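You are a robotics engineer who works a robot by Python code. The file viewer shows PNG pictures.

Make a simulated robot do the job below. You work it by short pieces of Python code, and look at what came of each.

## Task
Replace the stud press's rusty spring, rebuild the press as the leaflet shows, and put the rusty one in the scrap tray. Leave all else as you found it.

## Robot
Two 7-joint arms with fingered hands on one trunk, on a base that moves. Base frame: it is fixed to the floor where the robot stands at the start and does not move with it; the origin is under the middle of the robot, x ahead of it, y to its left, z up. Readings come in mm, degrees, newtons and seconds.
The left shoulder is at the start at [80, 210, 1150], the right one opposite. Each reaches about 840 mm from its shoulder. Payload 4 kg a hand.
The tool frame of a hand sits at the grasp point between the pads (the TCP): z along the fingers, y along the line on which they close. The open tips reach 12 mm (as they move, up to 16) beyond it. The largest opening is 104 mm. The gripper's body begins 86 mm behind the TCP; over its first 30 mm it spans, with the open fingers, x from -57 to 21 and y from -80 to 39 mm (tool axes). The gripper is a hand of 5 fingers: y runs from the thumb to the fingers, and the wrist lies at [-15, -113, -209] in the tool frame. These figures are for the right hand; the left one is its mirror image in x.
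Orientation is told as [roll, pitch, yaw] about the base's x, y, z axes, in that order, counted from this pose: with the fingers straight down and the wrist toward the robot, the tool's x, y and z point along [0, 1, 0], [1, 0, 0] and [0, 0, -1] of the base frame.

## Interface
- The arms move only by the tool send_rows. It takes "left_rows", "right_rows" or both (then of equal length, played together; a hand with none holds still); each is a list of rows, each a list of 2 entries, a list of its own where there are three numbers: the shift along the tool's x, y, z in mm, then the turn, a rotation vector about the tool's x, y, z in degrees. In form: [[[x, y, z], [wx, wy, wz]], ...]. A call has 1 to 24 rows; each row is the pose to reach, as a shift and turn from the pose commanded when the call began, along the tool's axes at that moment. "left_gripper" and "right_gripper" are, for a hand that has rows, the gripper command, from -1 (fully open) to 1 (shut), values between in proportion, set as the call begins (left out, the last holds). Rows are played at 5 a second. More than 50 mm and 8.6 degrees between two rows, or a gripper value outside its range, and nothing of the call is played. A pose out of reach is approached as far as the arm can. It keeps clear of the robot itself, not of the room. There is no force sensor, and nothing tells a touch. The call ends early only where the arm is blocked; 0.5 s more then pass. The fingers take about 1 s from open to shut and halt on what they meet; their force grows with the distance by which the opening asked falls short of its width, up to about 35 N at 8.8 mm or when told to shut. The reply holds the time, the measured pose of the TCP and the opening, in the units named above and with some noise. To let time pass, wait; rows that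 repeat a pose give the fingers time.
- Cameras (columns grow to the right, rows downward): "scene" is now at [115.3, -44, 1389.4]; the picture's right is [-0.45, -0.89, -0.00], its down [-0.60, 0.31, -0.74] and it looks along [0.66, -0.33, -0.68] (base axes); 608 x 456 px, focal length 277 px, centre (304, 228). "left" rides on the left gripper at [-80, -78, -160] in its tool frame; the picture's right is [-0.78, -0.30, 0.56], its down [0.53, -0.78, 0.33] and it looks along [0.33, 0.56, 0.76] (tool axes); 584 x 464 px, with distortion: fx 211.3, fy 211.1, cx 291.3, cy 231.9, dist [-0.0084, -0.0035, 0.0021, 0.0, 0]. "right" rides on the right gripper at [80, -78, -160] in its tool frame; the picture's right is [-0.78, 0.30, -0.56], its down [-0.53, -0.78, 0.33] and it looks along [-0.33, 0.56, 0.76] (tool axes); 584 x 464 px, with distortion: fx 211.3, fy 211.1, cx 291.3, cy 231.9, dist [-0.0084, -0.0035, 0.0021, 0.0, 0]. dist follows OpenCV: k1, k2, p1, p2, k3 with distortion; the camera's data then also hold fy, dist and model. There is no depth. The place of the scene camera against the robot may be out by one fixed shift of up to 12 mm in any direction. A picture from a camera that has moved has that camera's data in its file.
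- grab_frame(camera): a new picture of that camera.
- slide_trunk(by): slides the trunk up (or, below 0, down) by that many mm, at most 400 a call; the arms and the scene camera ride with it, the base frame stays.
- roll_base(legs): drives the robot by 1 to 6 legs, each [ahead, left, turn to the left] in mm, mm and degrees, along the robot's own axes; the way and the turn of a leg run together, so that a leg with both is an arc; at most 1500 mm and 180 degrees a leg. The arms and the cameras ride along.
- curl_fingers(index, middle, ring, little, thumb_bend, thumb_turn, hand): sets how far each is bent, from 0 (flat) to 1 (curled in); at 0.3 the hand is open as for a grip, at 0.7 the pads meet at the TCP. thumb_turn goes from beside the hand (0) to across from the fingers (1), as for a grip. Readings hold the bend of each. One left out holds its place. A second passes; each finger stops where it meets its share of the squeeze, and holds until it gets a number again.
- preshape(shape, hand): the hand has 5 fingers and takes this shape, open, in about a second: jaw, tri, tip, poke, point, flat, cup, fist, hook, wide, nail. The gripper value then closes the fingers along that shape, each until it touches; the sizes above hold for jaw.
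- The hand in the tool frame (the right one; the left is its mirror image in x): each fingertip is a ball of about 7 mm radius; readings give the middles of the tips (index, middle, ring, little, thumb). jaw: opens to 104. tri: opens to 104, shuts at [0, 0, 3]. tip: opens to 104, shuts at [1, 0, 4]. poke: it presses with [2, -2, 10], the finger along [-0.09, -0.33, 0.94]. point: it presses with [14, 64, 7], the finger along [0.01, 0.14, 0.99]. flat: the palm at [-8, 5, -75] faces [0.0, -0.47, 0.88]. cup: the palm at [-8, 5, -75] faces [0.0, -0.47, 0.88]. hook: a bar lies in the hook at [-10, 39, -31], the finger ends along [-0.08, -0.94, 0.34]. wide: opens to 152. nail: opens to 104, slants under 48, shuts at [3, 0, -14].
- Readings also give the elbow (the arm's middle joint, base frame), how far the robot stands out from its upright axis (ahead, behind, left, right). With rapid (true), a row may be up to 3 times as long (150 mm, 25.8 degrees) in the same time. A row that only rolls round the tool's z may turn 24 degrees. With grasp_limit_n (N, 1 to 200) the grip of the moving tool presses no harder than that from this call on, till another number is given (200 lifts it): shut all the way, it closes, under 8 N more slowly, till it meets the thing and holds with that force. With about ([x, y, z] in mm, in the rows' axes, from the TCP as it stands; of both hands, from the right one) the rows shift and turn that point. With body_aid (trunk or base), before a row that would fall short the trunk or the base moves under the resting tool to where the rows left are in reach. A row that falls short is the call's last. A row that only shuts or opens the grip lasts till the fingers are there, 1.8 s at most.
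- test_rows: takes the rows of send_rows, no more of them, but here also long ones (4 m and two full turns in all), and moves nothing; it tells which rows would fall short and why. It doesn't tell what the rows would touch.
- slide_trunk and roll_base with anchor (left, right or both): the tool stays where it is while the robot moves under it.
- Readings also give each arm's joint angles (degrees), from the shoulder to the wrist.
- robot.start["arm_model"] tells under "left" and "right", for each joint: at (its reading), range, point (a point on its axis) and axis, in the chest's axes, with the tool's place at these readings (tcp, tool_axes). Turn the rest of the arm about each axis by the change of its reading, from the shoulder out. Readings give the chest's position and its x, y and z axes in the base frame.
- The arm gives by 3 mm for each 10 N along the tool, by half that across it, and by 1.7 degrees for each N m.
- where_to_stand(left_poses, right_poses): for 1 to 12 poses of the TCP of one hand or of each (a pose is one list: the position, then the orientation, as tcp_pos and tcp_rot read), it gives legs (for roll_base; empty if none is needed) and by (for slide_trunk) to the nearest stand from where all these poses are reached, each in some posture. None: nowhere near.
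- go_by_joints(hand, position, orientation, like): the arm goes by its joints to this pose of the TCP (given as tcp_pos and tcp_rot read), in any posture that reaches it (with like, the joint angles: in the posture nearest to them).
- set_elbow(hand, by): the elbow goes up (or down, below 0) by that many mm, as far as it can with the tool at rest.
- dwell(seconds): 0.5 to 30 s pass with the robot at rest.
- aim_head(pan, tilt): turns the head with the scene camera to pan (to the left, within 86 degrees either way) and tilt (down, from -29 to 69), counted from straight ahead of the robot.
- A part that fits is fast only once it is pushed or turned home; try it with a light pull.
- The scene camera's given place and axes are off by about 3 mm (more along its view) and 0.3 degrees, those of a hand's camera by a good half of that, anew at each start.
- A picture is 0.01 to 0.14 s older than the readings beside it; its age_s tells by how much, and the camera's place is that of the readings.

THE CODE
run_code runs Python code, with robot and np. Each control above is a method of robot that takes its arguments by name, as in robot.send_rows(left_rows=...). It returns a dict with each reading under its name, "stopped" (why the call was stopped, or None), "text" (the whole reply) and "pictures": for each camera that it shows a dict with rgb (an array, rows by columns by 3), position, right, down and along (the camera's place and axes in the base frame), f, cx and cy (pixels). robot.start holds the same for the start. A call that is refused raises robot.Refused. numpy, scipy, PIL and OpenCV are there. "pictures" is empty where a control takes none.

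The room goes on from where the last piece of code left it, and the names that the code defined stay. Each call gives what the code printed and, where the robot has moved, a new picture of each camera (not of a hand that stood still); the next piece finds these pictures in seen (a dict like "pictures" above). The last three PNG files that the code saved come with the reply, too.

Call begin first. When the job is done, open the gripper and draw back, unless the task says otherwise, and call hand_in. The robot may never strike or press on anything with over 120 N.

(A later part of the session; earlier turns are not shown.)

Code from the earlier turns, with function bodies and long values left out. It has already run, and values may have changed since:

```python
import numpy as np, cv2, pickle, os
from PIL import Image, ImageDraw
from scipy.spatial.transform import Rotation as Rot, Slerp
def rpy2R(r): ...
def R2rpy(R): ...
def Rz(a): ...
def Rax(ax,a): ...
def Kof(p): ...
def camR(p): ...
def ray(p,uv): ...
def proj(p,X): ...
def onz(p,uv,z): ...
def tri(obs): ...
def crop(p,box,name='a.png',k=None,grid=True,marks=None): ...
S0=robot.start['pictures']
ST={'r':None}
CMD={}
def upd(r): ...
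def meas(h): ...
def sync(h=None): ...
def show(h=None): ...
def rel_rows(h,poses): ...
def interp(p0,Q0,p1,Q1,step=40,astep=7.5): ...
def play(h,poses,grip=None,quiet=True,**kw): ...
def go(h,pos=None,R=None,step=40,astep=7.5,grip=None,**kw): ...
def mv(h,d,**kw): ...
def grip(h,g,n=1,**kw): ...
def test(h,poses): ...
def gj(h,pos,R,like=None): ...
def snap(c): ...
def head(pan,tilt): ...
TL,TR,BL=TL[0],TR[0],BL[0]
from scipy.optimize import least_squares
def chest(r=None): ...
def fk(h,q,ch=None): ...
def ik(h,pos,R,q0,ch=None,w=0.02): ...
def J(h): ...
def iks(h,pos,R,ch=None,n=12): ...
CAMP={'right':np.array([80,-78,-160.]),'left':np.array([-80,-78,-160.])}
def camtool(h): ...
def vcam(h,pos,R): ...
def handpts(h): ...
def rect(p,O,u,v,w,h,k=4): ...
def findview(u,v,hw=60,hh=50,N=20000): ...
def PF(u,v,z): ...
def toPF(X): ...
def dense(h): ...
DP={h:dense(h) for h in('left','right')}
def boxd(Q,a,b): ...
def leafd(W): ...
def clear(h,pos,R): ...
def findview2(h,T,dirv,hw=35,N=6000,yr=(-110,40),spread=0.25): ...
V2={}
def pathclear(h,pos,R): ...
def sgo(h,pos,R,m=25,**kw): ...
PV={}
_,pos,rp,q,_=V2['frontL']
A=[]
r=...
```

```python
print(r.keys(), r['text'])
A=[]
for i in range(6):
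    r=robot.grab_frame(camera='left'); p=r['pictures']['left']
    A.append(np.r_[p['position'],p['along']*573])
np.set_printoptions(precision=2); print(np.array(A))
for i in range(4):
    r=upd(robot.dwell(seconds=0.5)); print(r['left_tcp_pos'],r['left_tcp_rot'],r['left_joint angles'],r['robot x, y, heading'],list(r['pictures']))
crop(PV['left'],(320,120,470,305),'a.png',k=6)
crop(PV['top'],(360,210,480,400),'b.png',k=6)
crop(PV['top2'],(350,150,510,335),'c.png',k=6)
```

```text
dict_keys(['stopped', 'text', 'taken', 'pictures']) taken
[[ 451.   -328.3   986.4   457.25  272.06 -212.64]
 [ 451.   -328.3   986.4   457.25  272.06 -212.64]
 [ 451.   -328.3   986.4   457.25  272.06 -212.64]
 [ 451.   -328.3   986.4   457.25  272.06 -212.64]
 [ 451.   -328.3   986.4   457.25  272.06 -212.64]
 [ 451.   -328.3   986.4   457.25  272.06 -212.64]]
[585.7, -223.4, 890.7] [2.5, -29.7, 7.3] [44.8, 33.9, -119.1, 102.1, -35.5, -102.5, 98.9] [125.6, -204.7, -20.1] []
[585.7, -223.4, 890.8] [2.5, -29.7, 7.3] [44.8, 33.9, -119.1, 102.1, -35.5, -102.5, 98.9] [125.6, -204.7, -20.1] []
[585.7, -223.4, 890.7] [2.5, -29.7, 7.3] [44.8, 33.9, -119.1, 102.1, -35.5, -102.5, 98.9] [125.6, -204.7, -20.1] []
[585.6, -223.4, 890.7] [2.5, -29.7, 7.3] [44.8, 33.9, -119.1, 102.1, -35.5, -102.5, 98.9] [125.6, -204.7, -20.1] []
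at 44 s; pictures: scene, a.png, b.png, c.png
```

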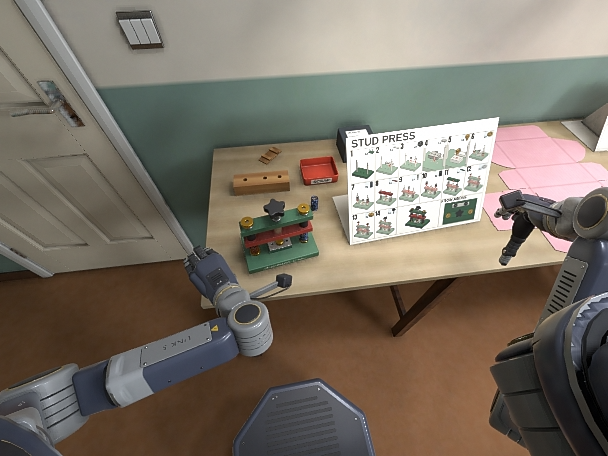

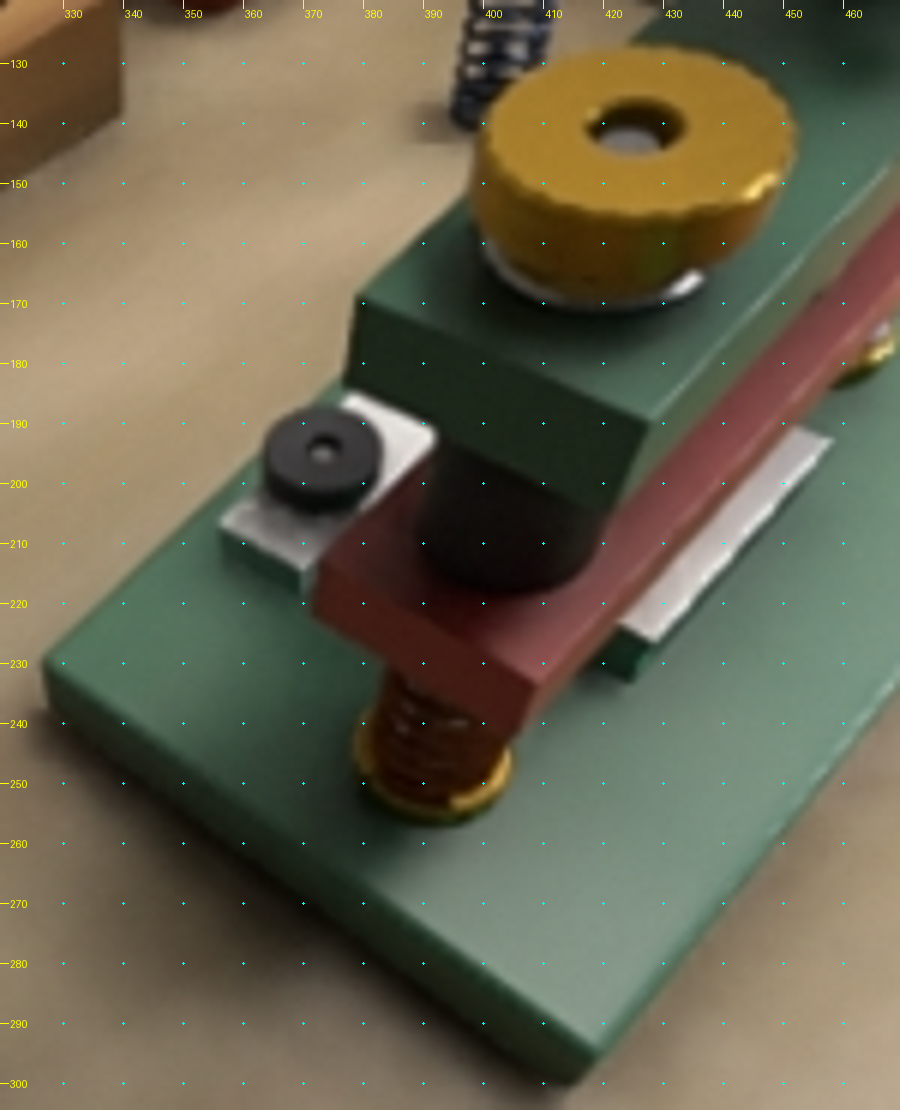

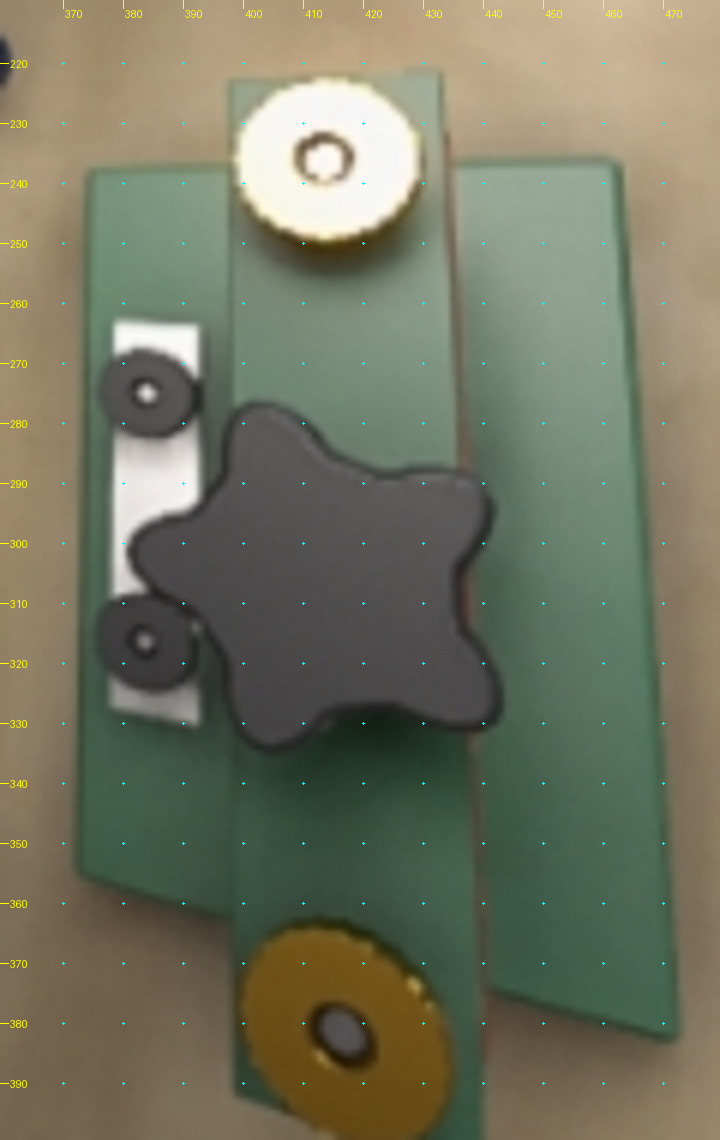

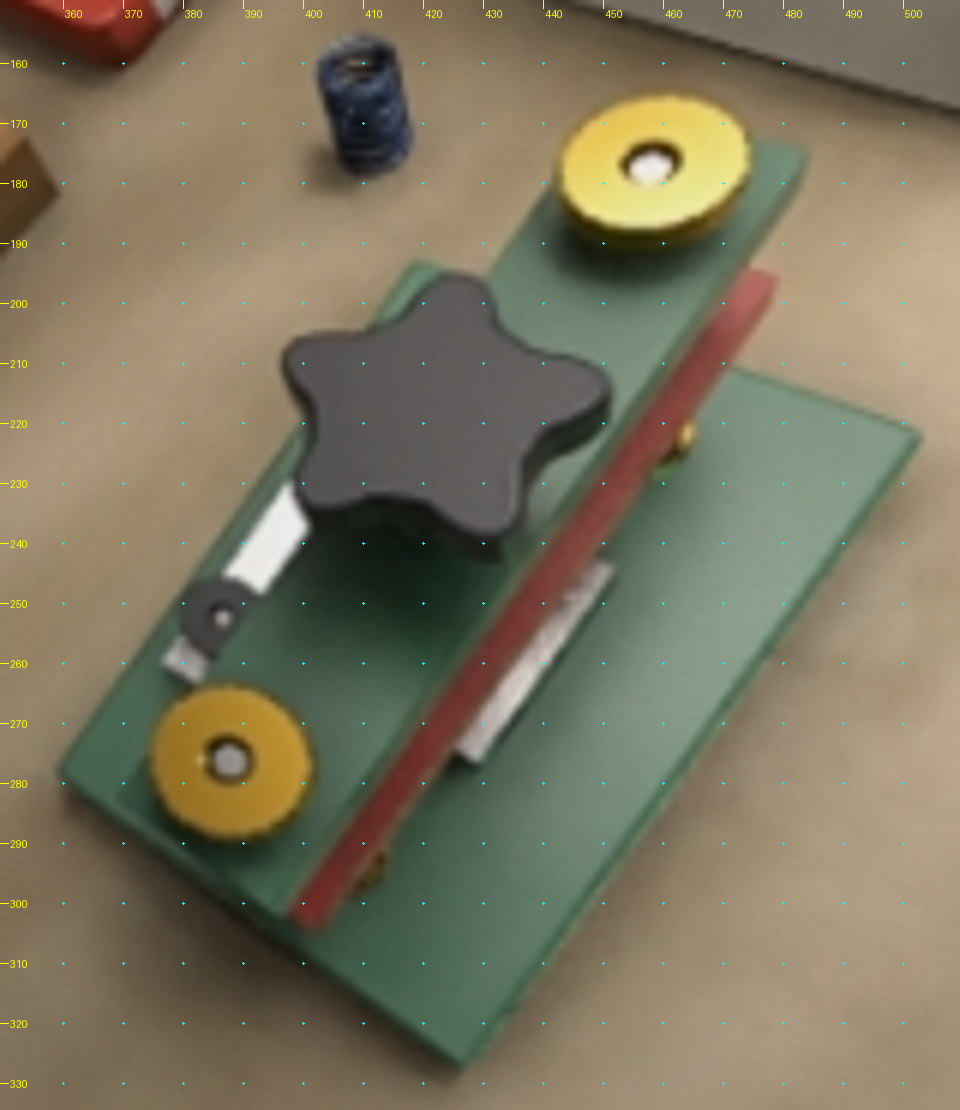

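```python
OB={
'left':dict(nL=(425.5,140.5),gBLt=(379,169),gFLt=(427.5,189.5),gFLb=(422,205.7),gBLb=(376.7,183.5),rBLt=(373,212.2),rFLt=(409,233.5),rFLb=(406,243.2),bBL=(326.8,229.8),bFL=(419.2,295.3),fL=(373.3,194.8),dFL=(428.8,226.3),dFR=(458.2,192.8),bFR=(509,181.5),rFRt=(508.5,121.5),gFRt=(542,65)),
'top':dict(nR=(413.5,235.7),nL=(416.7,382),gBRt=(397.8,222.8),gFRt=(433.2,221.2),gBLt=(398.7,391.8),bBR=(374,238),bFR=(462.8,236.2),bFL=(472.5,382.8),bBL=(372.2,355.2),fR=(384,275),fL=(383.7,316.3)),
'top2':dict(nR=(458.2,176.5),nL=(387.7,276.2),gFRt=(483.7,174.2),rFRt=(478.8,195.5),bFR=(503,221.7),bFL=(426.7,327.5),bBL=(359,277.8),bBR=(419,192.8),fL=(386.7,252.5),dFL=(428.7,276.5),dFR=(451.8,244.5)),
'topL':dict(nL=(418.5,188.2),gFLt=(471.2,216.8),gBLt=(403.2,228.8),rFLt=(478.5,222.5),rBLt=(423.5,231.2),bFL=(537.5,228.8),bBL=(390.2,248.5),bFR=(476.8,43.5),bBR=(363.5,113.2),fL=(390.2,190.8),fR=(380.2,141.8)),
'frontL':dict(nL=(350.2,98.8),gFLt=(337.8,145.2),gFLb=(349.2,161.2),rFLt=(374.8,195.5),rFLb=(383.5,208.5),bFL=(407.5,283.5),dFL=(487.5,216.8))}
def corr(p,x):
    M=camR(p); q=dict(p); M2=M@Rot.from_rotvec(np.radians(x[3:6])).as_matrix()
    q.update(position=np.array(p['position'])+M@x[:3],right=M2[:,0],down=M2[:,1],along=M2[:,2]); return q
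names=sorted({n for v in OB.values() for n in v if sum(n in w for w in OB.values())>1})
X0={n:tri([(PV[k],v[n]) for k,v in OB.items() if n in v]) for n in names}
def f(x):
    o=[]
    for k,v in OB.items():
        p=corr(PV[k],x[:6]); ns=[n for n in v if n in names]
        o.append((proj(p,[x[6+3*names.index(n):9+3*names.index(n)] for n in ns])-np.array([v[n] for n in ns])).ravel())
    return np.r_[np.concatenate(o)/0.4,x[:3]/1.5,x[3:6]/0.25]
x0=np.r_[np.zeros(6),np.concatenate([X0[n][0] for n in names])]
s=least_squares(f,x0); print('rms0',np.std(f(x0)[:-6])*.4,'rms',np.std(s.fun[:-6])*.4,s.x[:6]); print(np.sqrt(np.diag(np.linalg.inv(s.jac.T@s.jac)))[:9])
for i,n in enumerate(names): print(n,s.x[6+3*i:9+3*i],toPF(s.x[6+3*i:9+3*i]),'raw',toPF(X0[n][0]),X0[n][1])
```

```text
rms0 0.5541673268451378 rms 0.3522997851300389 [-2.48  0.31 -1.63  0.06  0.47 -0.07]
[0.41 0.42 0.45 0.07 0.08 0.08 0.52 0.39 1.13]
bBL [ 708.71 -323.89  823.17] [ 72.16 102.11 823.17] raw [ 73.81 102.2  821.79] [0.69 0.26 1.09 0.62]
bBR [ 663.9  -516.28  822.95] [ 90.38 -94.58 822.95] raw [ 92.58 -94.14 821.04] [0.42 0.77 0.86]
bFL [ 583.64 -294.53  822.61] [-55.77  90.49 822.61] raw [-53.87  90.66 821.77] [0.89 0.66 1.25 0.35 0.84]
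bFR [ 539.25 -486.    825.9 ] [ -37.46 -105.21  825.9 ] raw [ -35.28 -105.01  823.13] [0.3  0.77 1.1  0.72]
dFL [ 601.95 -369.21  838.98] [-14.83  25.41 838.98] raw [-13.41  26.66 838.67] [1.36 1.67 0.98]
dFR [ 588.14 -426.27  844.63] [ -9.92 -33.09 844.63] raw [ -8.29 -32.   843.56] [0.97 0.97]
fL [ 672.33 -383.7   847.41] [ 56.53  33.87 847.41] raw [ 57.97  34.08 845.89] [0.51 0.59 1.34 0.49]
fR [ 657.3  -445.63  848.74] [ 61.81 -29.63 848.74] raw [ 63.69 -29.84 846.31] [0.29 0.29]
gBLt [ 650.84 -319.12  950.37] [ 15.75  88.36 950.37] raw [ 16.17  87.82 948.89] [0.56 0.29 0.31]
gFLb [ 615.28 -310.75  934.54] [-20.63  85.08 934.54] raw [-20.48  84.88 933.65] [0.46 0.46]
gFLt [ 615.86 -310.73  949.9 ] [-20.09  85.29 949.9 ] raw [-19.69  85.08 948.75] [0.85 0.27 0.71]
gFRt [ 575.68 -484.84  952.57] [ -3.25 -92.6  952.57] raw [ -1.88 -92.85 949.73] [0.53 0.63 1.09]
nL [ 629.1  -334.22  967.46] [ -0.11  67.18 967.46] raw [  0.37  67.1  965.9 ] [1.01 0.75 0.99 0.31 0.79]
nR [ 597.32 -470.73  966.75] [ 12.82 -72.38 966.75] raw [ 14.4  -72.84 963.19] [0.43 0.43]
rBLt [ 650.6  -319.44  898.46] [ 15.62  87.99 898.46] raw [ 16.03  87.82 897.79] [0.38 0.38]
rFLb [ 615.06 -310.94  882.07] [-20.78  84.84 882.07] raw [-20.46  84.96 881.74] [0.2 0.2]
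rFLt [ 615.6  -310.99  897.15] [-20.25  84.96 897.15] raw [-19.53  84.95 896.5 ] [0.47 0.29 0.33]
rFRt [ 575.29 -484.6   900.72] [ -3.7  -92.5  900.72] raw [ -2.2  -91.6  898.69] [0.6 0.6]
at 44 s; pictures: none, as the robot has not moved
```

```python
np.set_printoptions(precision=1)
CAL={'left':s.x[:6].copy(),'right':np.zeros(6)}
PC=np.array([613.2,-402.5,0.]); PY=-13.1; RP=Rz(PY)
p=seen['scene']
print('leg foot',toPF(onz(p,(258,354),0)),'leg2 foot',toPF(onz(p,(397,334),0)))
for z in (150,250,350): print(z,[toPF(onz(p,uv,z)) for uv in [(270,388),(320,379),(360,408),(237,437)]])
print('robot',toPF([125.6,-204.7,0]))
t2=corr(PV['top2'],CAL['left']); tl=corr(PV['topL'],CAL['left']); tp=corr(PV['top'],CAL['left']); lf=corr(PV['left'],CAL['left'])
for n,ob in dict(h1=[(t2,(304.5,212.5)),(corr(S0['left'],CAL['left']),(457.5,69))],h2=[(t2,(322.5,192.3)),(lf,(296,132)),(tp,(285.5,274.5))],h3=[(t2,(336.3,176.5)),(lf,(317,119.7)),(tp,(290.5,253.3))],spring=[(t2,(409,159)),(lf,(406.5,112)),(tp,(348,212.5)),(tl,(326,96))],trayFL=[(t2,(367,152)),(lf,(357,106))],trayBR=[(t2,(370,105)),(lf,(365,72))]).items():
    X,e=tri(ob); print(n,toPF(X),e)
def yawrange(h,pos,ch,q0):
    out=[]
    for sg in(1,-1):
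        q,e=ik(h,pos,[0,0,-30],q0,ch); y=-30
        while e<1 and abs(y+30)<200:
            y+=sg*10; q,e=ik(h,pos,[0,0,y],q,ch)
        out.append(y-sg*10)
    return out
for (u,v,z) in [(-520,82,1272),(-430,0,1272),(-430,0,1400),(-430,-60,1400)]:
    ch=(PF(u,v,z),Rz(-20))
    print(u,v,z,[yawrange('left',PF(0,vv,962),ch,[50,50,-70,100,50,-70,10]) for vv in(70,0,-70)],[ik('left',PF(*t),[0,0,-30],[20,50,-70,60,50,-60,10],ch)[1].round() for t in[(280,0,880),(270,-220,850),(122,-143,840)]])
```

```text
leg foot [-79.1 192.1   0. ] leg2 foot [-199.3 -515.3    0. ]
150 [array([-258. ,  157.6,  150. ]), array([-289. ,  -54.3,  150. ]), array([-435.7, -175.1,  150. ]), array([-380.7,  317.4,  150. ])]
250 [array([-269.5,  150. ,  250. ]), array([-298.2,  -46.1,  250. ]), array([-434. , -157.9,  250. ]), array([-383.1,  297.9,  250. ])]
350 [array([-281. ,  142.3,  350. ]), array([-307.5,  -38. ,  350. ]), array([-432.3, -140.7,  350. ]), array([-385.5,  278.4,  350. ])]
robot [-519.7   82.1    0. ]
h1 [261.5  47.2 849. ] [1.1 1.1]
h2 [253.6 -17.3 844.3] [0.6 1.3 1.5]
h3 [244.7 -63.9 845.6] [0.3 0.7 0.9]
spring [ 117.7 -144.9  848.3] [1.6 0.7 0.3 2.1]
trayFL [ 218.2 -145.7  836.7] [0.5 0.5]
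trayBR [ 290.3 -266.   838.3] [0.5 0.5]
-520 82 1272 [[110, -220], [90, -170], [60, -150]] [np.float64(49.0), np.float64(139.0), np.float64(15.0)]
-430 0 1272 [[160, -220], [160, -220], [70, -220]] [np.float64(0.0), np.float64(43.0), np.float64(0.0)]
-430 0 1400 [[70, -220], [150, -220], [120, -220]] [np.float64(10.0), np.float64(93.0), np.float64(0.0)]
-430 -60 1400 [[70, -220], [70, -220], [140, -220]] [np.float64(0.0), np.float64(67.0), np.float64(0.0)]
at 44 s; pictures: none, as the robot has not moved
```

```python
def clear(h,pos,R):
    W=pos+DP[h]@R.T; Q=toPF(W)
    return min(W[:,2].min()-800,boxd(Q,[-66,-100,800],[66,100,850]),boxd(Q,[-30,-92,800],[30,92,1005]),leafd(W),boxd(Q,[215,-330,800],[420,100,850]),boxd(Q,[105,-157,800],[130,-133,850]))
sgo('left',[560,-100,1080],[0,0,-20]); 
sgo('right',[240,-700,1020],[0,0,-50])
d=Rz(20.1)@(PF(-415,5,0)-[125.6,-204.7,0]); print(d)
r=upd(robot.roll_base(legs=[[float(d[0]),float(d[1]),0]])); sync(); show(); print(r['robot x, y, heading'],r['chest position'],r['stands out'])
head(0,58)
```

```text
[113.4 -63.8   0. ]
left t 49.5 pos [642.9, -196.4, 1079.4] rot [0.0, 0.0, -20.3] w 103.8 err [0. 0. 0.] J [81.7, 71.3, -75.9, 136.3, 58.4, -88.1, 46.2] stop None
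right t 49.5 pos [320.3, -798.3, 1019.9] rot [0.0, -0.2, -50.1] w 103.7 err [0. 0. 0.] J [92.0, 13.2, -31.6, 133.5, 25.4, -108.5, -13.2] stop None
[206.4, -298.9, -20.2] [207.7, -300.6, 1271.7] [449.0, 270.0, 568.0, 503.0]
at 51 s; pictures: scene, right, left
```

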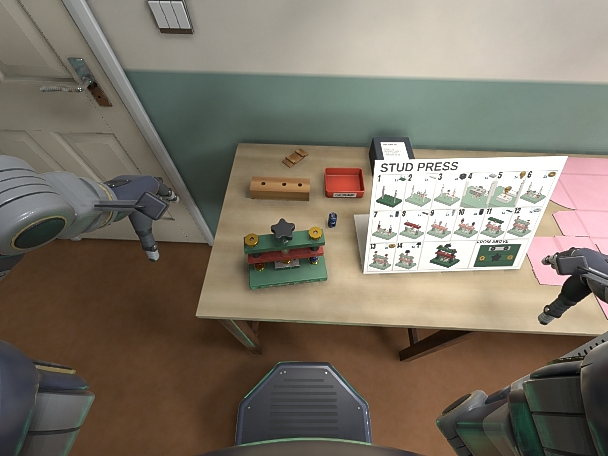

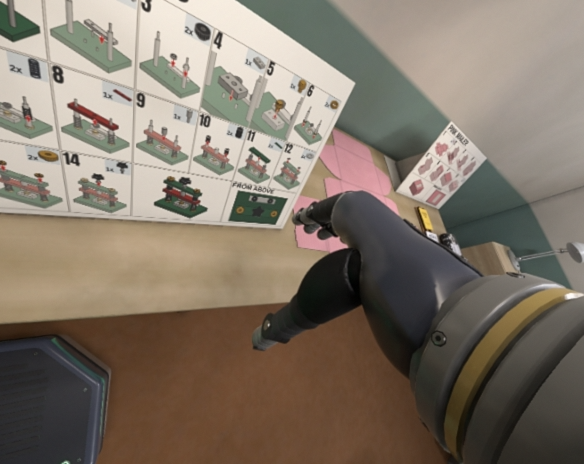

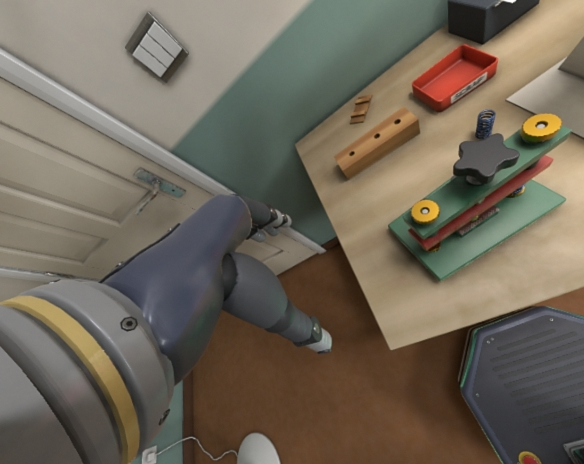

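```python
lib5=r'''
def settle(s=0.5): return upd(robot.dwell(seconds=s))
def shot(c,n=1):
    ps=[robot.grab_frame(camera=c)['pictures'][c] for i in range(n)]
    p=dict(ps[-1]); p['rgb']=np.clip(np.mean([q['rgb'] for q in ps],axis=0)+.5,0,255).astype('u1')
    p['raw']={k:p[k] for k in('position','right','down','along')}
    if c in('left','right'): p['tcp']=meas(c)
    p['cam']=c
    return recal(p)
def recal(p):
    q=dict(p); q.update(p['raw']); return corr(q,CAL.get(p['cam'],np.zeros(6)))
def fine(h,pos=None,R=None,n=3,tol=0.25,atol=0.2,**kw):
    pos=CMD[h][0].copy() if pos is None else np.array(pos,float); R=CMD[h][1] if R is None else (rpy2R(R) if np.shape(R)==(3,) else R)
    if np.linalg.norm(pos-CMD[h][0])>1e-6 or np.abs(R-CMD[h][1]).max()>1e-6:
        if not go(h,pos,R,**kw): raise Exception('stopped')
    for i in range(n+1):
        settle(); p,Q=meas(h); e=np.linalg.norm(p-pos); a=np.degrees(np.linalg.norm(Rot.from_matrix(Q.T@R).as_rotvec()))
        if (e<tol and a<atol) or i==n: break
        if e>8: raise Exception('far off %.1f'%e)
        sync(h); go(h,pos,R)
    return round(e,2),round(a,2)
'''
open('lib5.py','w').write(lib5); exec(lib5)
def campose(h,C,rp):
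    R=rpy2R(rp); return np.array(C)-R@CAMP[h],R
CV=[]
for C,rp in [(PF(-40,40,1215),[0,0,-20]),(PF(-30,-30,1210),[0,0,15]),(PF(-20,20,1210),[0,0,-60]),(PF(20,0,1210),[0,0,-100]),(PF(0,30,1210),[0,0,-135])]:
    pos,R=campose('left',C,rp); sgo('left',pos,R); settle(); CV.append(shot('left',2)); show('left'); print(ST['r']['left_elbow'])
Image.fromarray(np.vstack([np.hstack([p['rgb'] for p in CV[:2]]),np.hstack([p['rgb'] for p in CV[2:4]])])).save('a.png')
```

```text
left t 52.9 pos [684.1, -306.5, 1057.6] rot [0.0, 0.0, -20.3] w 103.8 err [ 0.1 -0.5  2.6] J [51.8, 72.5, -80.9, 121.9, 45.5, -90.3, 62.1] stop None
[586.9, 34.5, 1177.2]
left t 54.9 pos [633.4, -327.5, 1050.8] rot [0.0, -0.2, 14.8] w 103.8 err [ 1.6 -0.   0.8] J [28.1, 82.9, -88.6, 119.9, 52.0, -115.1, 118.0] stop None
[648.2, -69.4, 1235.3]
left t 57.8 pos [709.7, -406.7, 1050.7] rot [0.0, -0.2, -59.7] w 103.8 err [ 3.2 -0.7  0.7] J [42.4, 86.3, -89.1, 101.1, 72.7, -56.6, 23.2] stop None
[620.5, -1.6, 1249.7]
left t 60.1 pos [698.9, -499.3, 1051.0] rot [-0.2, -0.2, -99.9] w 103.8 err [ 1.  -1.6  1. ] J [22.7, 81.9, -81.3, 73.9, 99.3, -63.8, -33.1] stop None
[649.5, -99.3, 1224.6]
left t 62.0 pos [621.5, -487.1, 1051.5] rot [0.1, 0.0, -135.1] w 103.8 err [ 0.1 -2.1  1.5] J [18.0, 79.8, -78.8, 73.8, 109.2, -79.2, -61.7] stop None
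[649.7, -123.6, 1216.4]
at 62 s; pictures: scene, left, a.png
```

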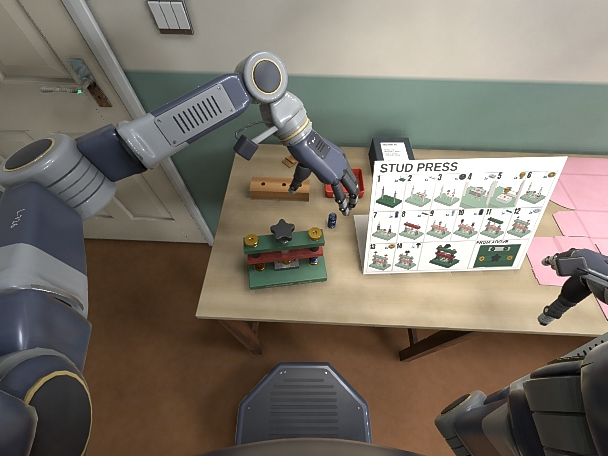

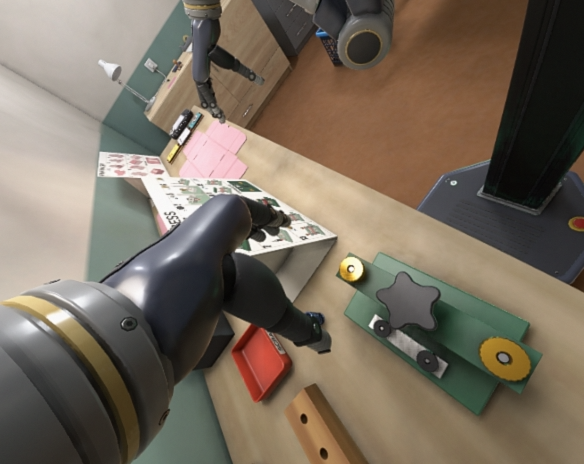

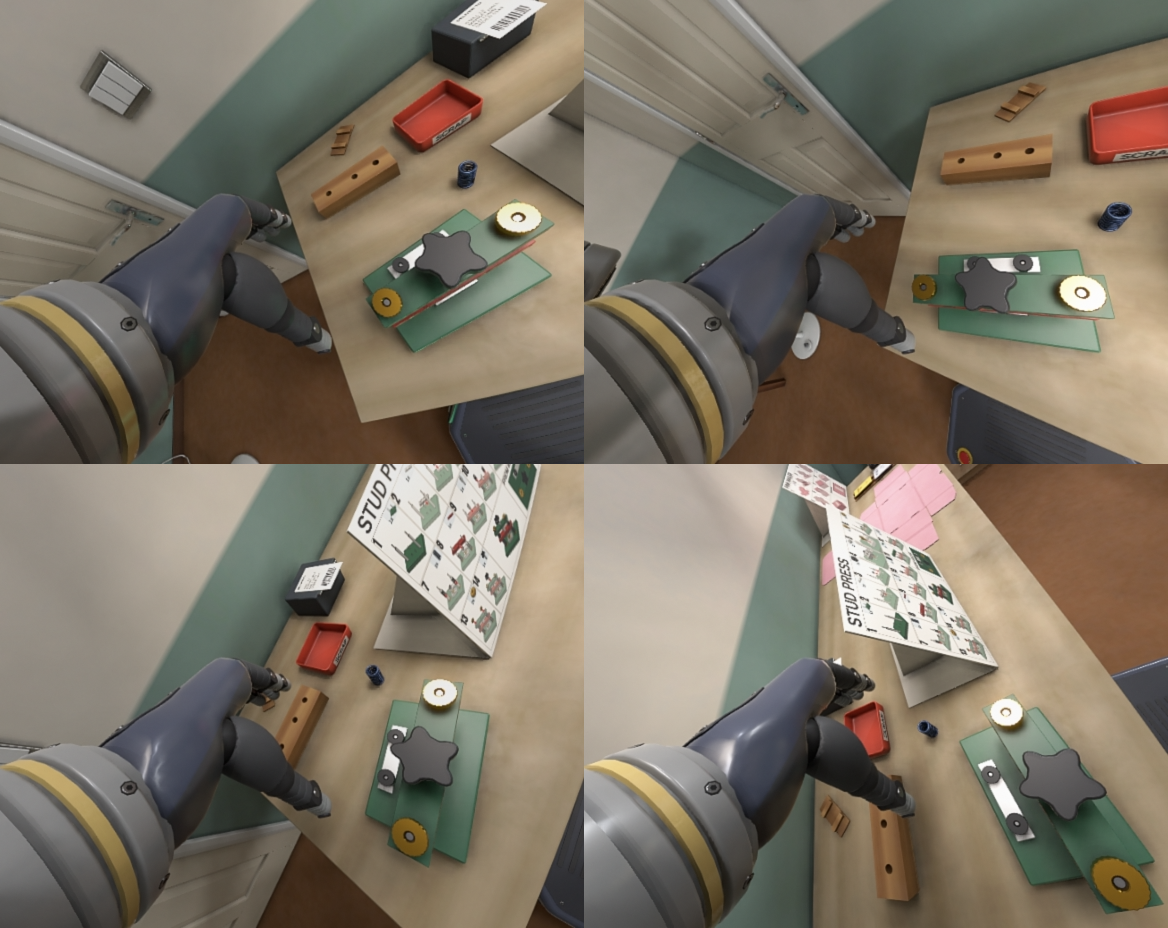

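```python
sgo('left',PF(20,120,1060),[0,0,-90]); settle(); CV.append(shot('left',2))
sgo('left',PF(20,200,1040),[0,0,-60]); 
sgo('left',PF(20,190,900),[-20,0,-50]); settle(); CV.append(shot('left',2))
sgo('left',PF(-20,210,900),[-5,-25,-10]); settle(); CV.append(shot('left',2)); show('left')
sgo('left',PF(0,200,1040),[0,0,-50]);
V3={}
V3['f']=findview2('right',PF(0,0,925),RP@[-1,-0.1,0.35],hw=65,yr=(-90,40))
V3['fl']=findview2('right',PF(0,60,935),RP@[-1,0,0.3],hw=45,yr=(-90,40))
V3['fr']=findview2('right',PF(0,-60,935),RP@[-1,0,0.3],hw=45,yr=(-90,40))
V3['t']=findview2('right',PF(0,0,935),RP@[-0.5,-0.2,1],hw=65,yr=(-60,80))
for k,v in V3.items(): print(k,v, None if v is None else toPF(v[1]))
Image.fromarray(np.hstack([p['rgb'] for p in CV[5:]])).save('a.png')
```

```text
left t 71.8 pos [641.7, -193.0, 901.5] rot [-4.8, -25.1, -10.0] w 103.8 err [0.4 0.4 1.5] J [78.7, -45.1, -23.2, 122.5, 46.1, -52.8, -76.0] stop None
f (255, array([ 456.7, -454.4,  909.1]), array([ 14.3, -15. , -48.5]), array([ -1.5, -38.6, -47.2, 120.3, -74.6, -63.3,  83.2]), array([  16.7, -473.4, 1046.3])) [-140.7  -86.   909.1]
fl (236, array([ 466.3, -386.4,  890.2]), array([ 11.9, -28.1, -60.3]), array([  28.8,  -10.5, -108.5,   90.4,  -75.9, -108.7,  105.9]), array([ 162.6, -499.3,  976.1])) [-146.8  -17.6  890.2]
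fr (221, array([ 498.6, -569.3,  953.8]), array([ -3.8, -22.7, -28.1]), array([ 51.9, -58.1, -42.7, 130.6, -15.8, -24.4, -26.8]), array([ 115.5, -277.7, 1125.8])) [ -73.8 -188.5  953.8]
t None None
at 74 s; pictures: scene, left, a.png
```

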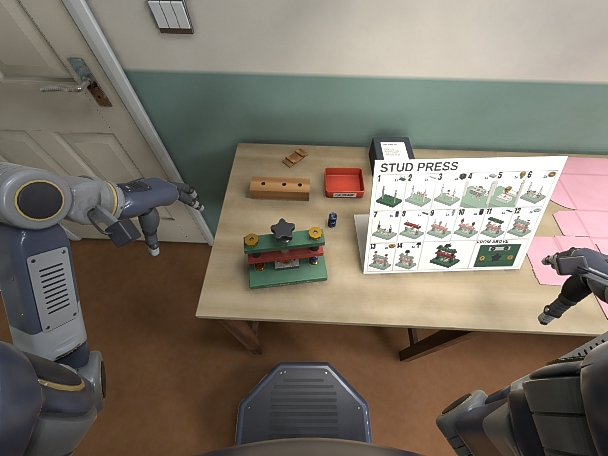

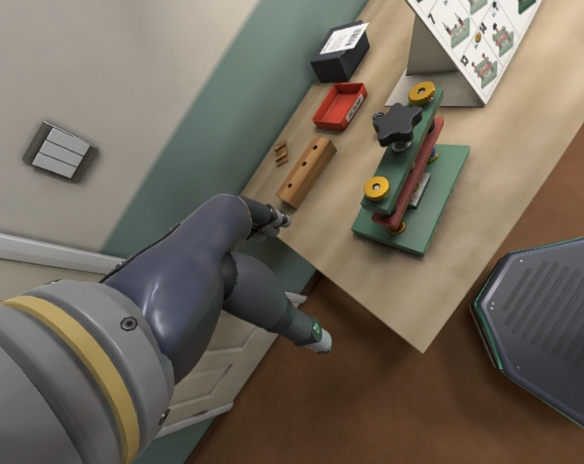

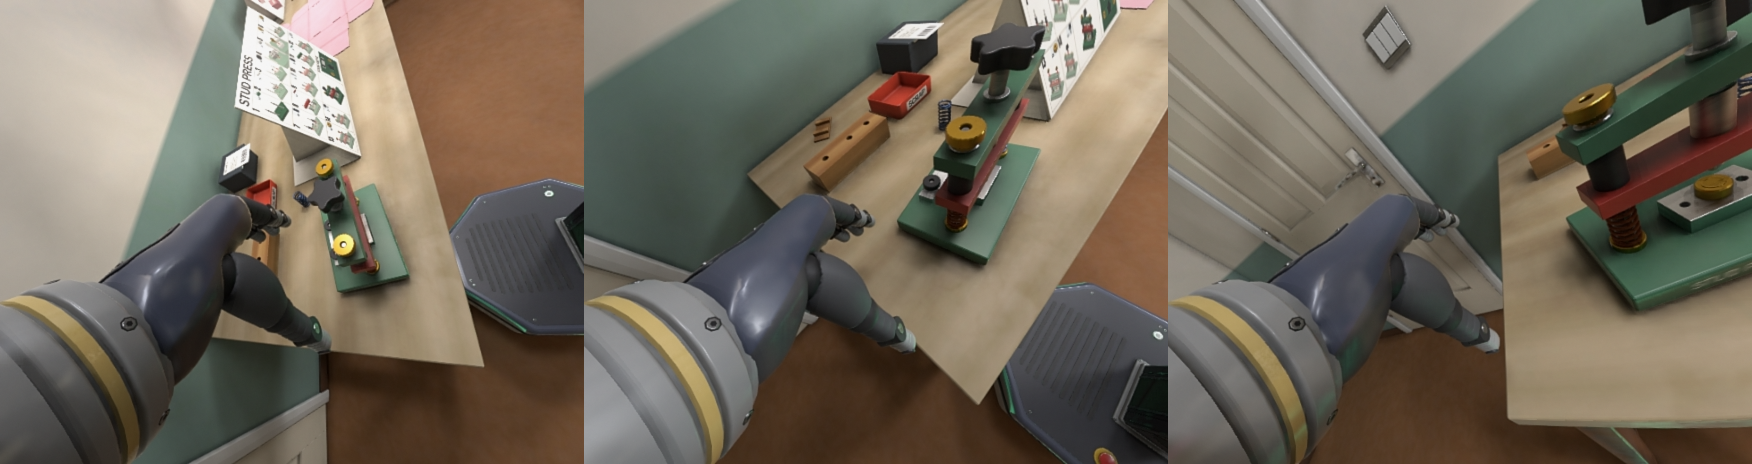

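```python
RV=[]
sgo('right',PF(-150,-260,1000),[0,-5,-40]); show('right'); settle(); RV.append(shot('right',2))
sgo('right',PF(-90,-170,940),[0,-20,-30]); show('right'); settle(); RV.append(shot('right',2))
sgo('right',PF(-135,-110,920),[10,-15,-50]); show('right'); settle(); RV.append(shot('right',2))
sgo('right',PF(-130,-120,1060),[0,0,-30]); show('right'); settle(); RV.append(shot('right',2))
sgo('right',PF(0,-90,1070),[0,0,0]); show('right'); settle(); RV.append(shot('right',2))
sgo('right',PF(40,-40,1070),[0,0,45]); show('right'); settle(); RV.append(shot('right',2)); print(ST['r']['right_elbow'])
Image.fromarray(np.vstack([np.hstack([p['rgb'] for p in RV[:3]]),np.hstack([p['rgb'] for p in RV[3:6]])])).save('a.png')
```

```text
right t 75.3 pos [354.4, -728.9, 1012.0] rot [-0.2, -2.0, -46.2] w 103.7 err [ -53.8 -107.2   12. ] J [85.8, -5.1, -36.6, 144.4, 12.5, -103.7, -17.5] stop None
right t 76.7 pos [355.5, -727.7, 1010.4] rot [-0.2, -2.0, -46.2] w 103.7 err [-131.5 -180.    70.4] J [85.6, -5.1, -36.8, 144.2, 12.2, -103.6, -17.3] stop None
right t 77.8 pos [353.6, -726.6, 1010.9] rot [-0.2, -2.0, -46.2] w 103.7 err [-103.2 -247.6   90.9] J [85.6, -5.5, -36.7, 144.4, 12.1, -103.4, -17.6] stop None
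right t 80.1 pos [398.7, -745.2, 1143.7] rot [-5.0, 15.2, -28.3] w 103.7 err [ -60.7 -255.3   83.7] J [82.4, 76.9, -52.2, 121.5, 78.4, -114.5, 32.5] stop None
right t 82.6 pos [530.2, -739.9, 1115.7] rot [3.3, 15.8, 2.7] w 103.7 err [ -62.6 -249.7   45.7] J [65.6, 81.6, -65.5, 96.3, 84.7, -93.7, 6.3] stop None
right t 84.9 pos [578.7, -697.2, 1106.8] rot [13.6, 8.6, 48.5] w 103.7 err [ -64.4 -246.7   36.8] J [49.8, 79.1, -63.4, 74.0, 100.7, -99.7, -37.3] stop None
[291.5, -809.7, 1204.5]
at 85 s; pictures: scene, right, a.png
```

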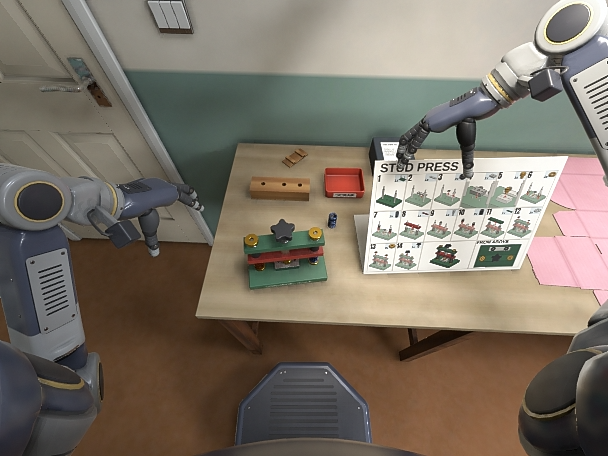

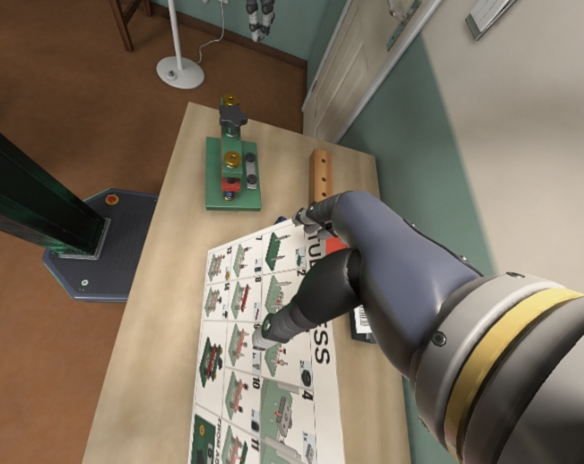

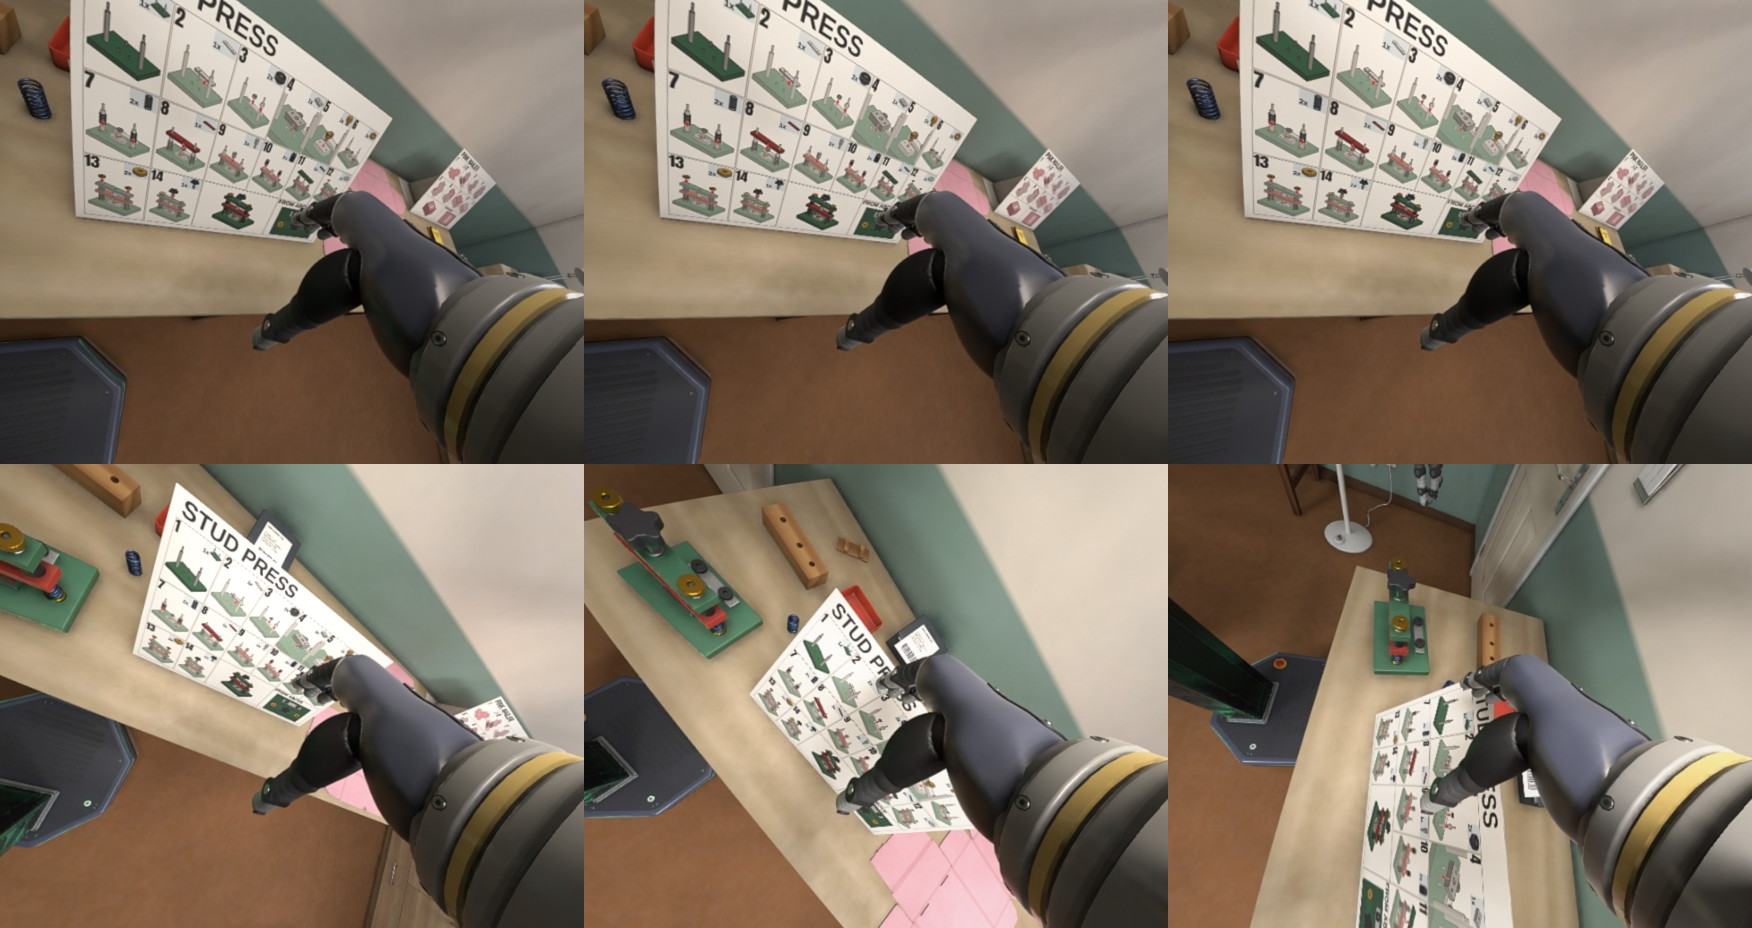

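```python
sync()
print('clearances',[round(clear('right',*p['tcp'])) for p in RV])
for a,b in zip(RV[2:-1],RV[3:]): print(min(leafd(p+DP['right']@Q.T) for p,Q in interp(*a['tcp'],*b['tcp'],10,3)))
p=seen['scene']; print(proj(p,[TL,TR,BL]))
crop(p,(350,140,590,290),'a.png',marks=proj(p,[TL,TR,BL]))
print(test('right',[(CMD['right'][0]+[0,0,30],CMD['right'][1])]))
r=robot.test_rows(right_rows=rel_rows('right',[(PF(-150,-260,1000),rpy2R([0,-5,-40]))])); print(r)
```

```text
clearances [121, 119, 121, 139, 10, 9]
122.13500276486378
10.42110851610446
9.039856315570082
[[374.8 159.5]
 [567.2 157.1]
 [363.  272.4]]
every row is in reach
right fingertips at the last pose, as now bent (base frame): [[610.0, -650.0, 1126.0], [622.0, -661.0, 1121.0], [635.0, -673.0, 1121.0], [650.0, -685.0, 1136.0], [537.0, -741.0, 1143.0]]
{'stopped': None, 'text': "right hand would fall short: row 1 (row 1: the arm would meet the robot's body; short by 40.0 mm and 17.0 degrees; the last pose is in reach with the trunk moved by 50.0 mm; with body_aid the robot looks for a place from which the rows are in reach)\nright fingertips at the last pose, as now bent (base frame): [[454.0, -655.0, 1002.0], [444.0, -668.0, 1001.0], [433.0, -681.0, 1005.0], [420.0, -690.0, 1024.0], [361.0, -584.0, 992.0]]", 'right hand would fall short': "row 1 (row 1: the arm would meet the robot's body; short by 40.0 mm and 17.0 degrees; the last pose is in reach with the trunk moved by 50.0 mm; with body_aid the robot looks for a place from which the rows are in reach)", 'right fingertips at the last pose, as now bent (base frame)': [[454.0, -655.0, 1002.0], [444.0, -668.0, 1001.0], [433.0, -681.0, 1005.0], [420.0, -690.0, 1024.0], [361.0, -584.0, 992.0]], 'pictures': {}}
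at 85 s; pictures: scene, a.png
```

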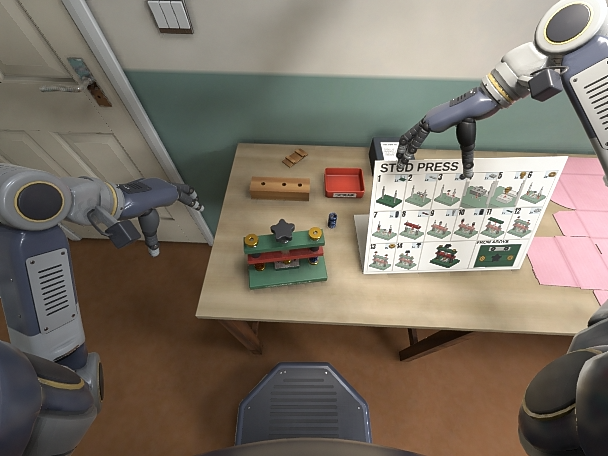

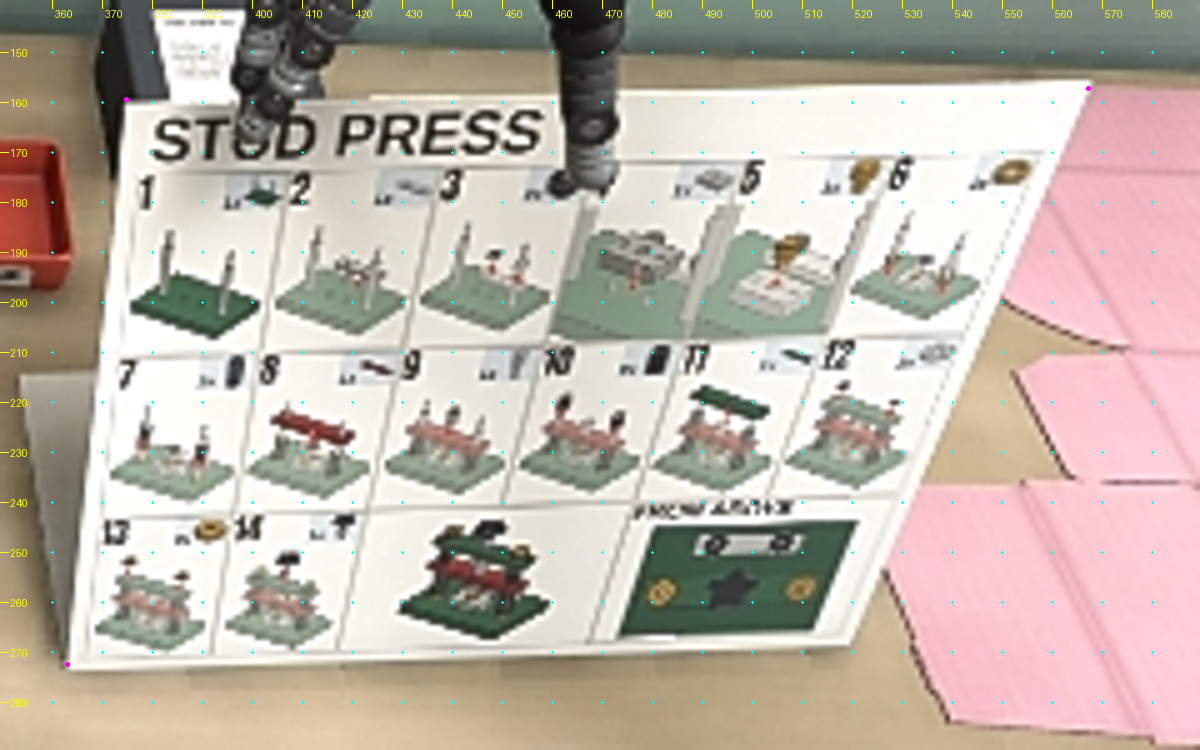

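```python
lib6=r'''
class Halt(Exception): pass
def perr(h):
    p,Q=meas(h); return p-CMD[h][0], np.degrees(Rot.from_matrix(Q@CMD[h][1].T).as_rotvec())
def play(h,poses,grip=None,check=True,maxerr=7,maxa=4,**kw):
    i=0
    while i<len(poses):
        n=min(24,len(poses)-i); tot=0;Qp=CMD[h][1]
        for j in range(n):
            tot+=np.degrees(np.linalg.norm(Rot.from_matrix(Qp.T@poses[i+j][1]).as_rotvec()));Qp=poses[i+j][1]
            if tot>170: n=j;break
        ch=poses[i:i+n]; a={h+'_rows':rel_rows(h,ch)}
        if check:
            t=robot.test_rows(**a)['text']
            if not t.startswith('every row is in reach'): raise Halt('not moved; test: '+t.split('\n')[0])
        if grip is not None and i==0: a[h+'_gripper']=float(grip)
        r=upd(robot.send_rows(**a,**kw))
        CMD[h]=(np.array(ch[-1][0],float),ch[-1][1]); e,ea=perr(h)
        extra=[k for k in r if k not in robot.start and k!='pictures']
        if extra: print({k:r[k] for k in extra})
        if r['stopped'] or np.linalg.norm(e)>maxerr or np.linalg.norm(ea)>maxa or any('short' in k for k in extra):
            sync(h); raise Halt('stopped=%s err=%s %s'%(r['stopped'],e,ea))
        i+=n
    return True
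def trunk(by,**kw):
    r=upd(robot.slide_trunk(by=float(by),**kw)); settle(); sync(); print('chest',r['chest position'],r['stopped'])
def where(h):
    p,Q=meas(h); e,ea=perr(h); r=ST['r']
    print(h,'PF',toPF(p),'rpy',R2rpy(Q),'w',r[h+'_grip_width'],'err',e@RP,ea@RP,'J',np.round(J(h)),'elb',np.round(toPF(r[h+'_elbow'])),'chz',r['chest position'][2])
'''
open('lib6.py','w').write(lib6); exec(lib6)
mv('right',[0,0,50]); trunk(60); where('left'); where('right')
sgo('right',PF(0,-100,1100),[0,0,40],m=15); where('right'); settle(); RV=[shot('right',2)]
sgo('right',PF(-10,-80,1070),[0,0,0]); where('right'); settle(); RV.append(shot('right',2))
sgo('right',PF(-100,-130,1020),[0,0,-25]); where('right'); settle(); RV.append(shot('right',2))
Image.fromarray(np.hstack([p['rgb'] for p in RV[:3]])).save('a.png')
```

```text
{"right joints allow a turn about the tool's z of": [90.0, -40.0]}
chest [209.1, -301.9, 1331.9] None
left PF [   2.   199.6 1100.2] rpy [  0.1  -0.1 -49.9] w 103.8 err [0. 0. 0.] [0. 0. 0.] J [  69.   33.  -50.  125.   52. -104.  -13.] elb [-255.  346. 1070.] chz 1331.8
right PF [  32.  -296.6 1217.8] rpy [13.6  8.5 48.4] w 103.7 err [0. 0. 0.] [0. 0. 0.] J [  48.   85.  -60.   72.  105. -104.  -35.] elb [-213. -467. 1298.] chz 1331.8
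{"right joints allow a turn about the tool's z of": [160.0, -180.0]}
right PF [   2.   -97.2 1099.5] rpy [-0.2  0.2 40. ] w 103.7 err [ 2.   2.8 -0.5] [-0.3 -0.   0. ] J [ 43.  66. -77. 110.  70. -72.   1.] elb [-205. -435. 1205.] chz 1330.1
{"right joints allow a turn about the tool's z of": [110.0, -220.0]}
right PF [  -9.5  -79.6 1069.6] rpy [-0.3  0.2 -0.1] w 103.7 err [ 0.5  0.4 -0.4] [-0.3  0.1 -0.1] J [ 33.  60. -85. 119.  33. -88.  55.] elb [-183. -394. 1178.] chz 1331.8
Traceback (most recent call last):
  File "code25", line 36, in <module>
    sgo('right',PF(-100,-130,1020),[0,0,-25]); where('right'); settle(); RV.append(shot('right',2))
    ~~~^^^^^^^^^^^^^^^^^^^^^^^^^^^^^^^^^^^^^^
  File "code14", line 7, in sgo
    if c<m: raise Exception('path clearance %.0f'%c)
            ^^^^^^^^^^^^^^^^^^^^^^^^^^^^^^^^^^^^^^^^
Exception: path clearance 18
at 93 s; pictures: scene, right, left
```

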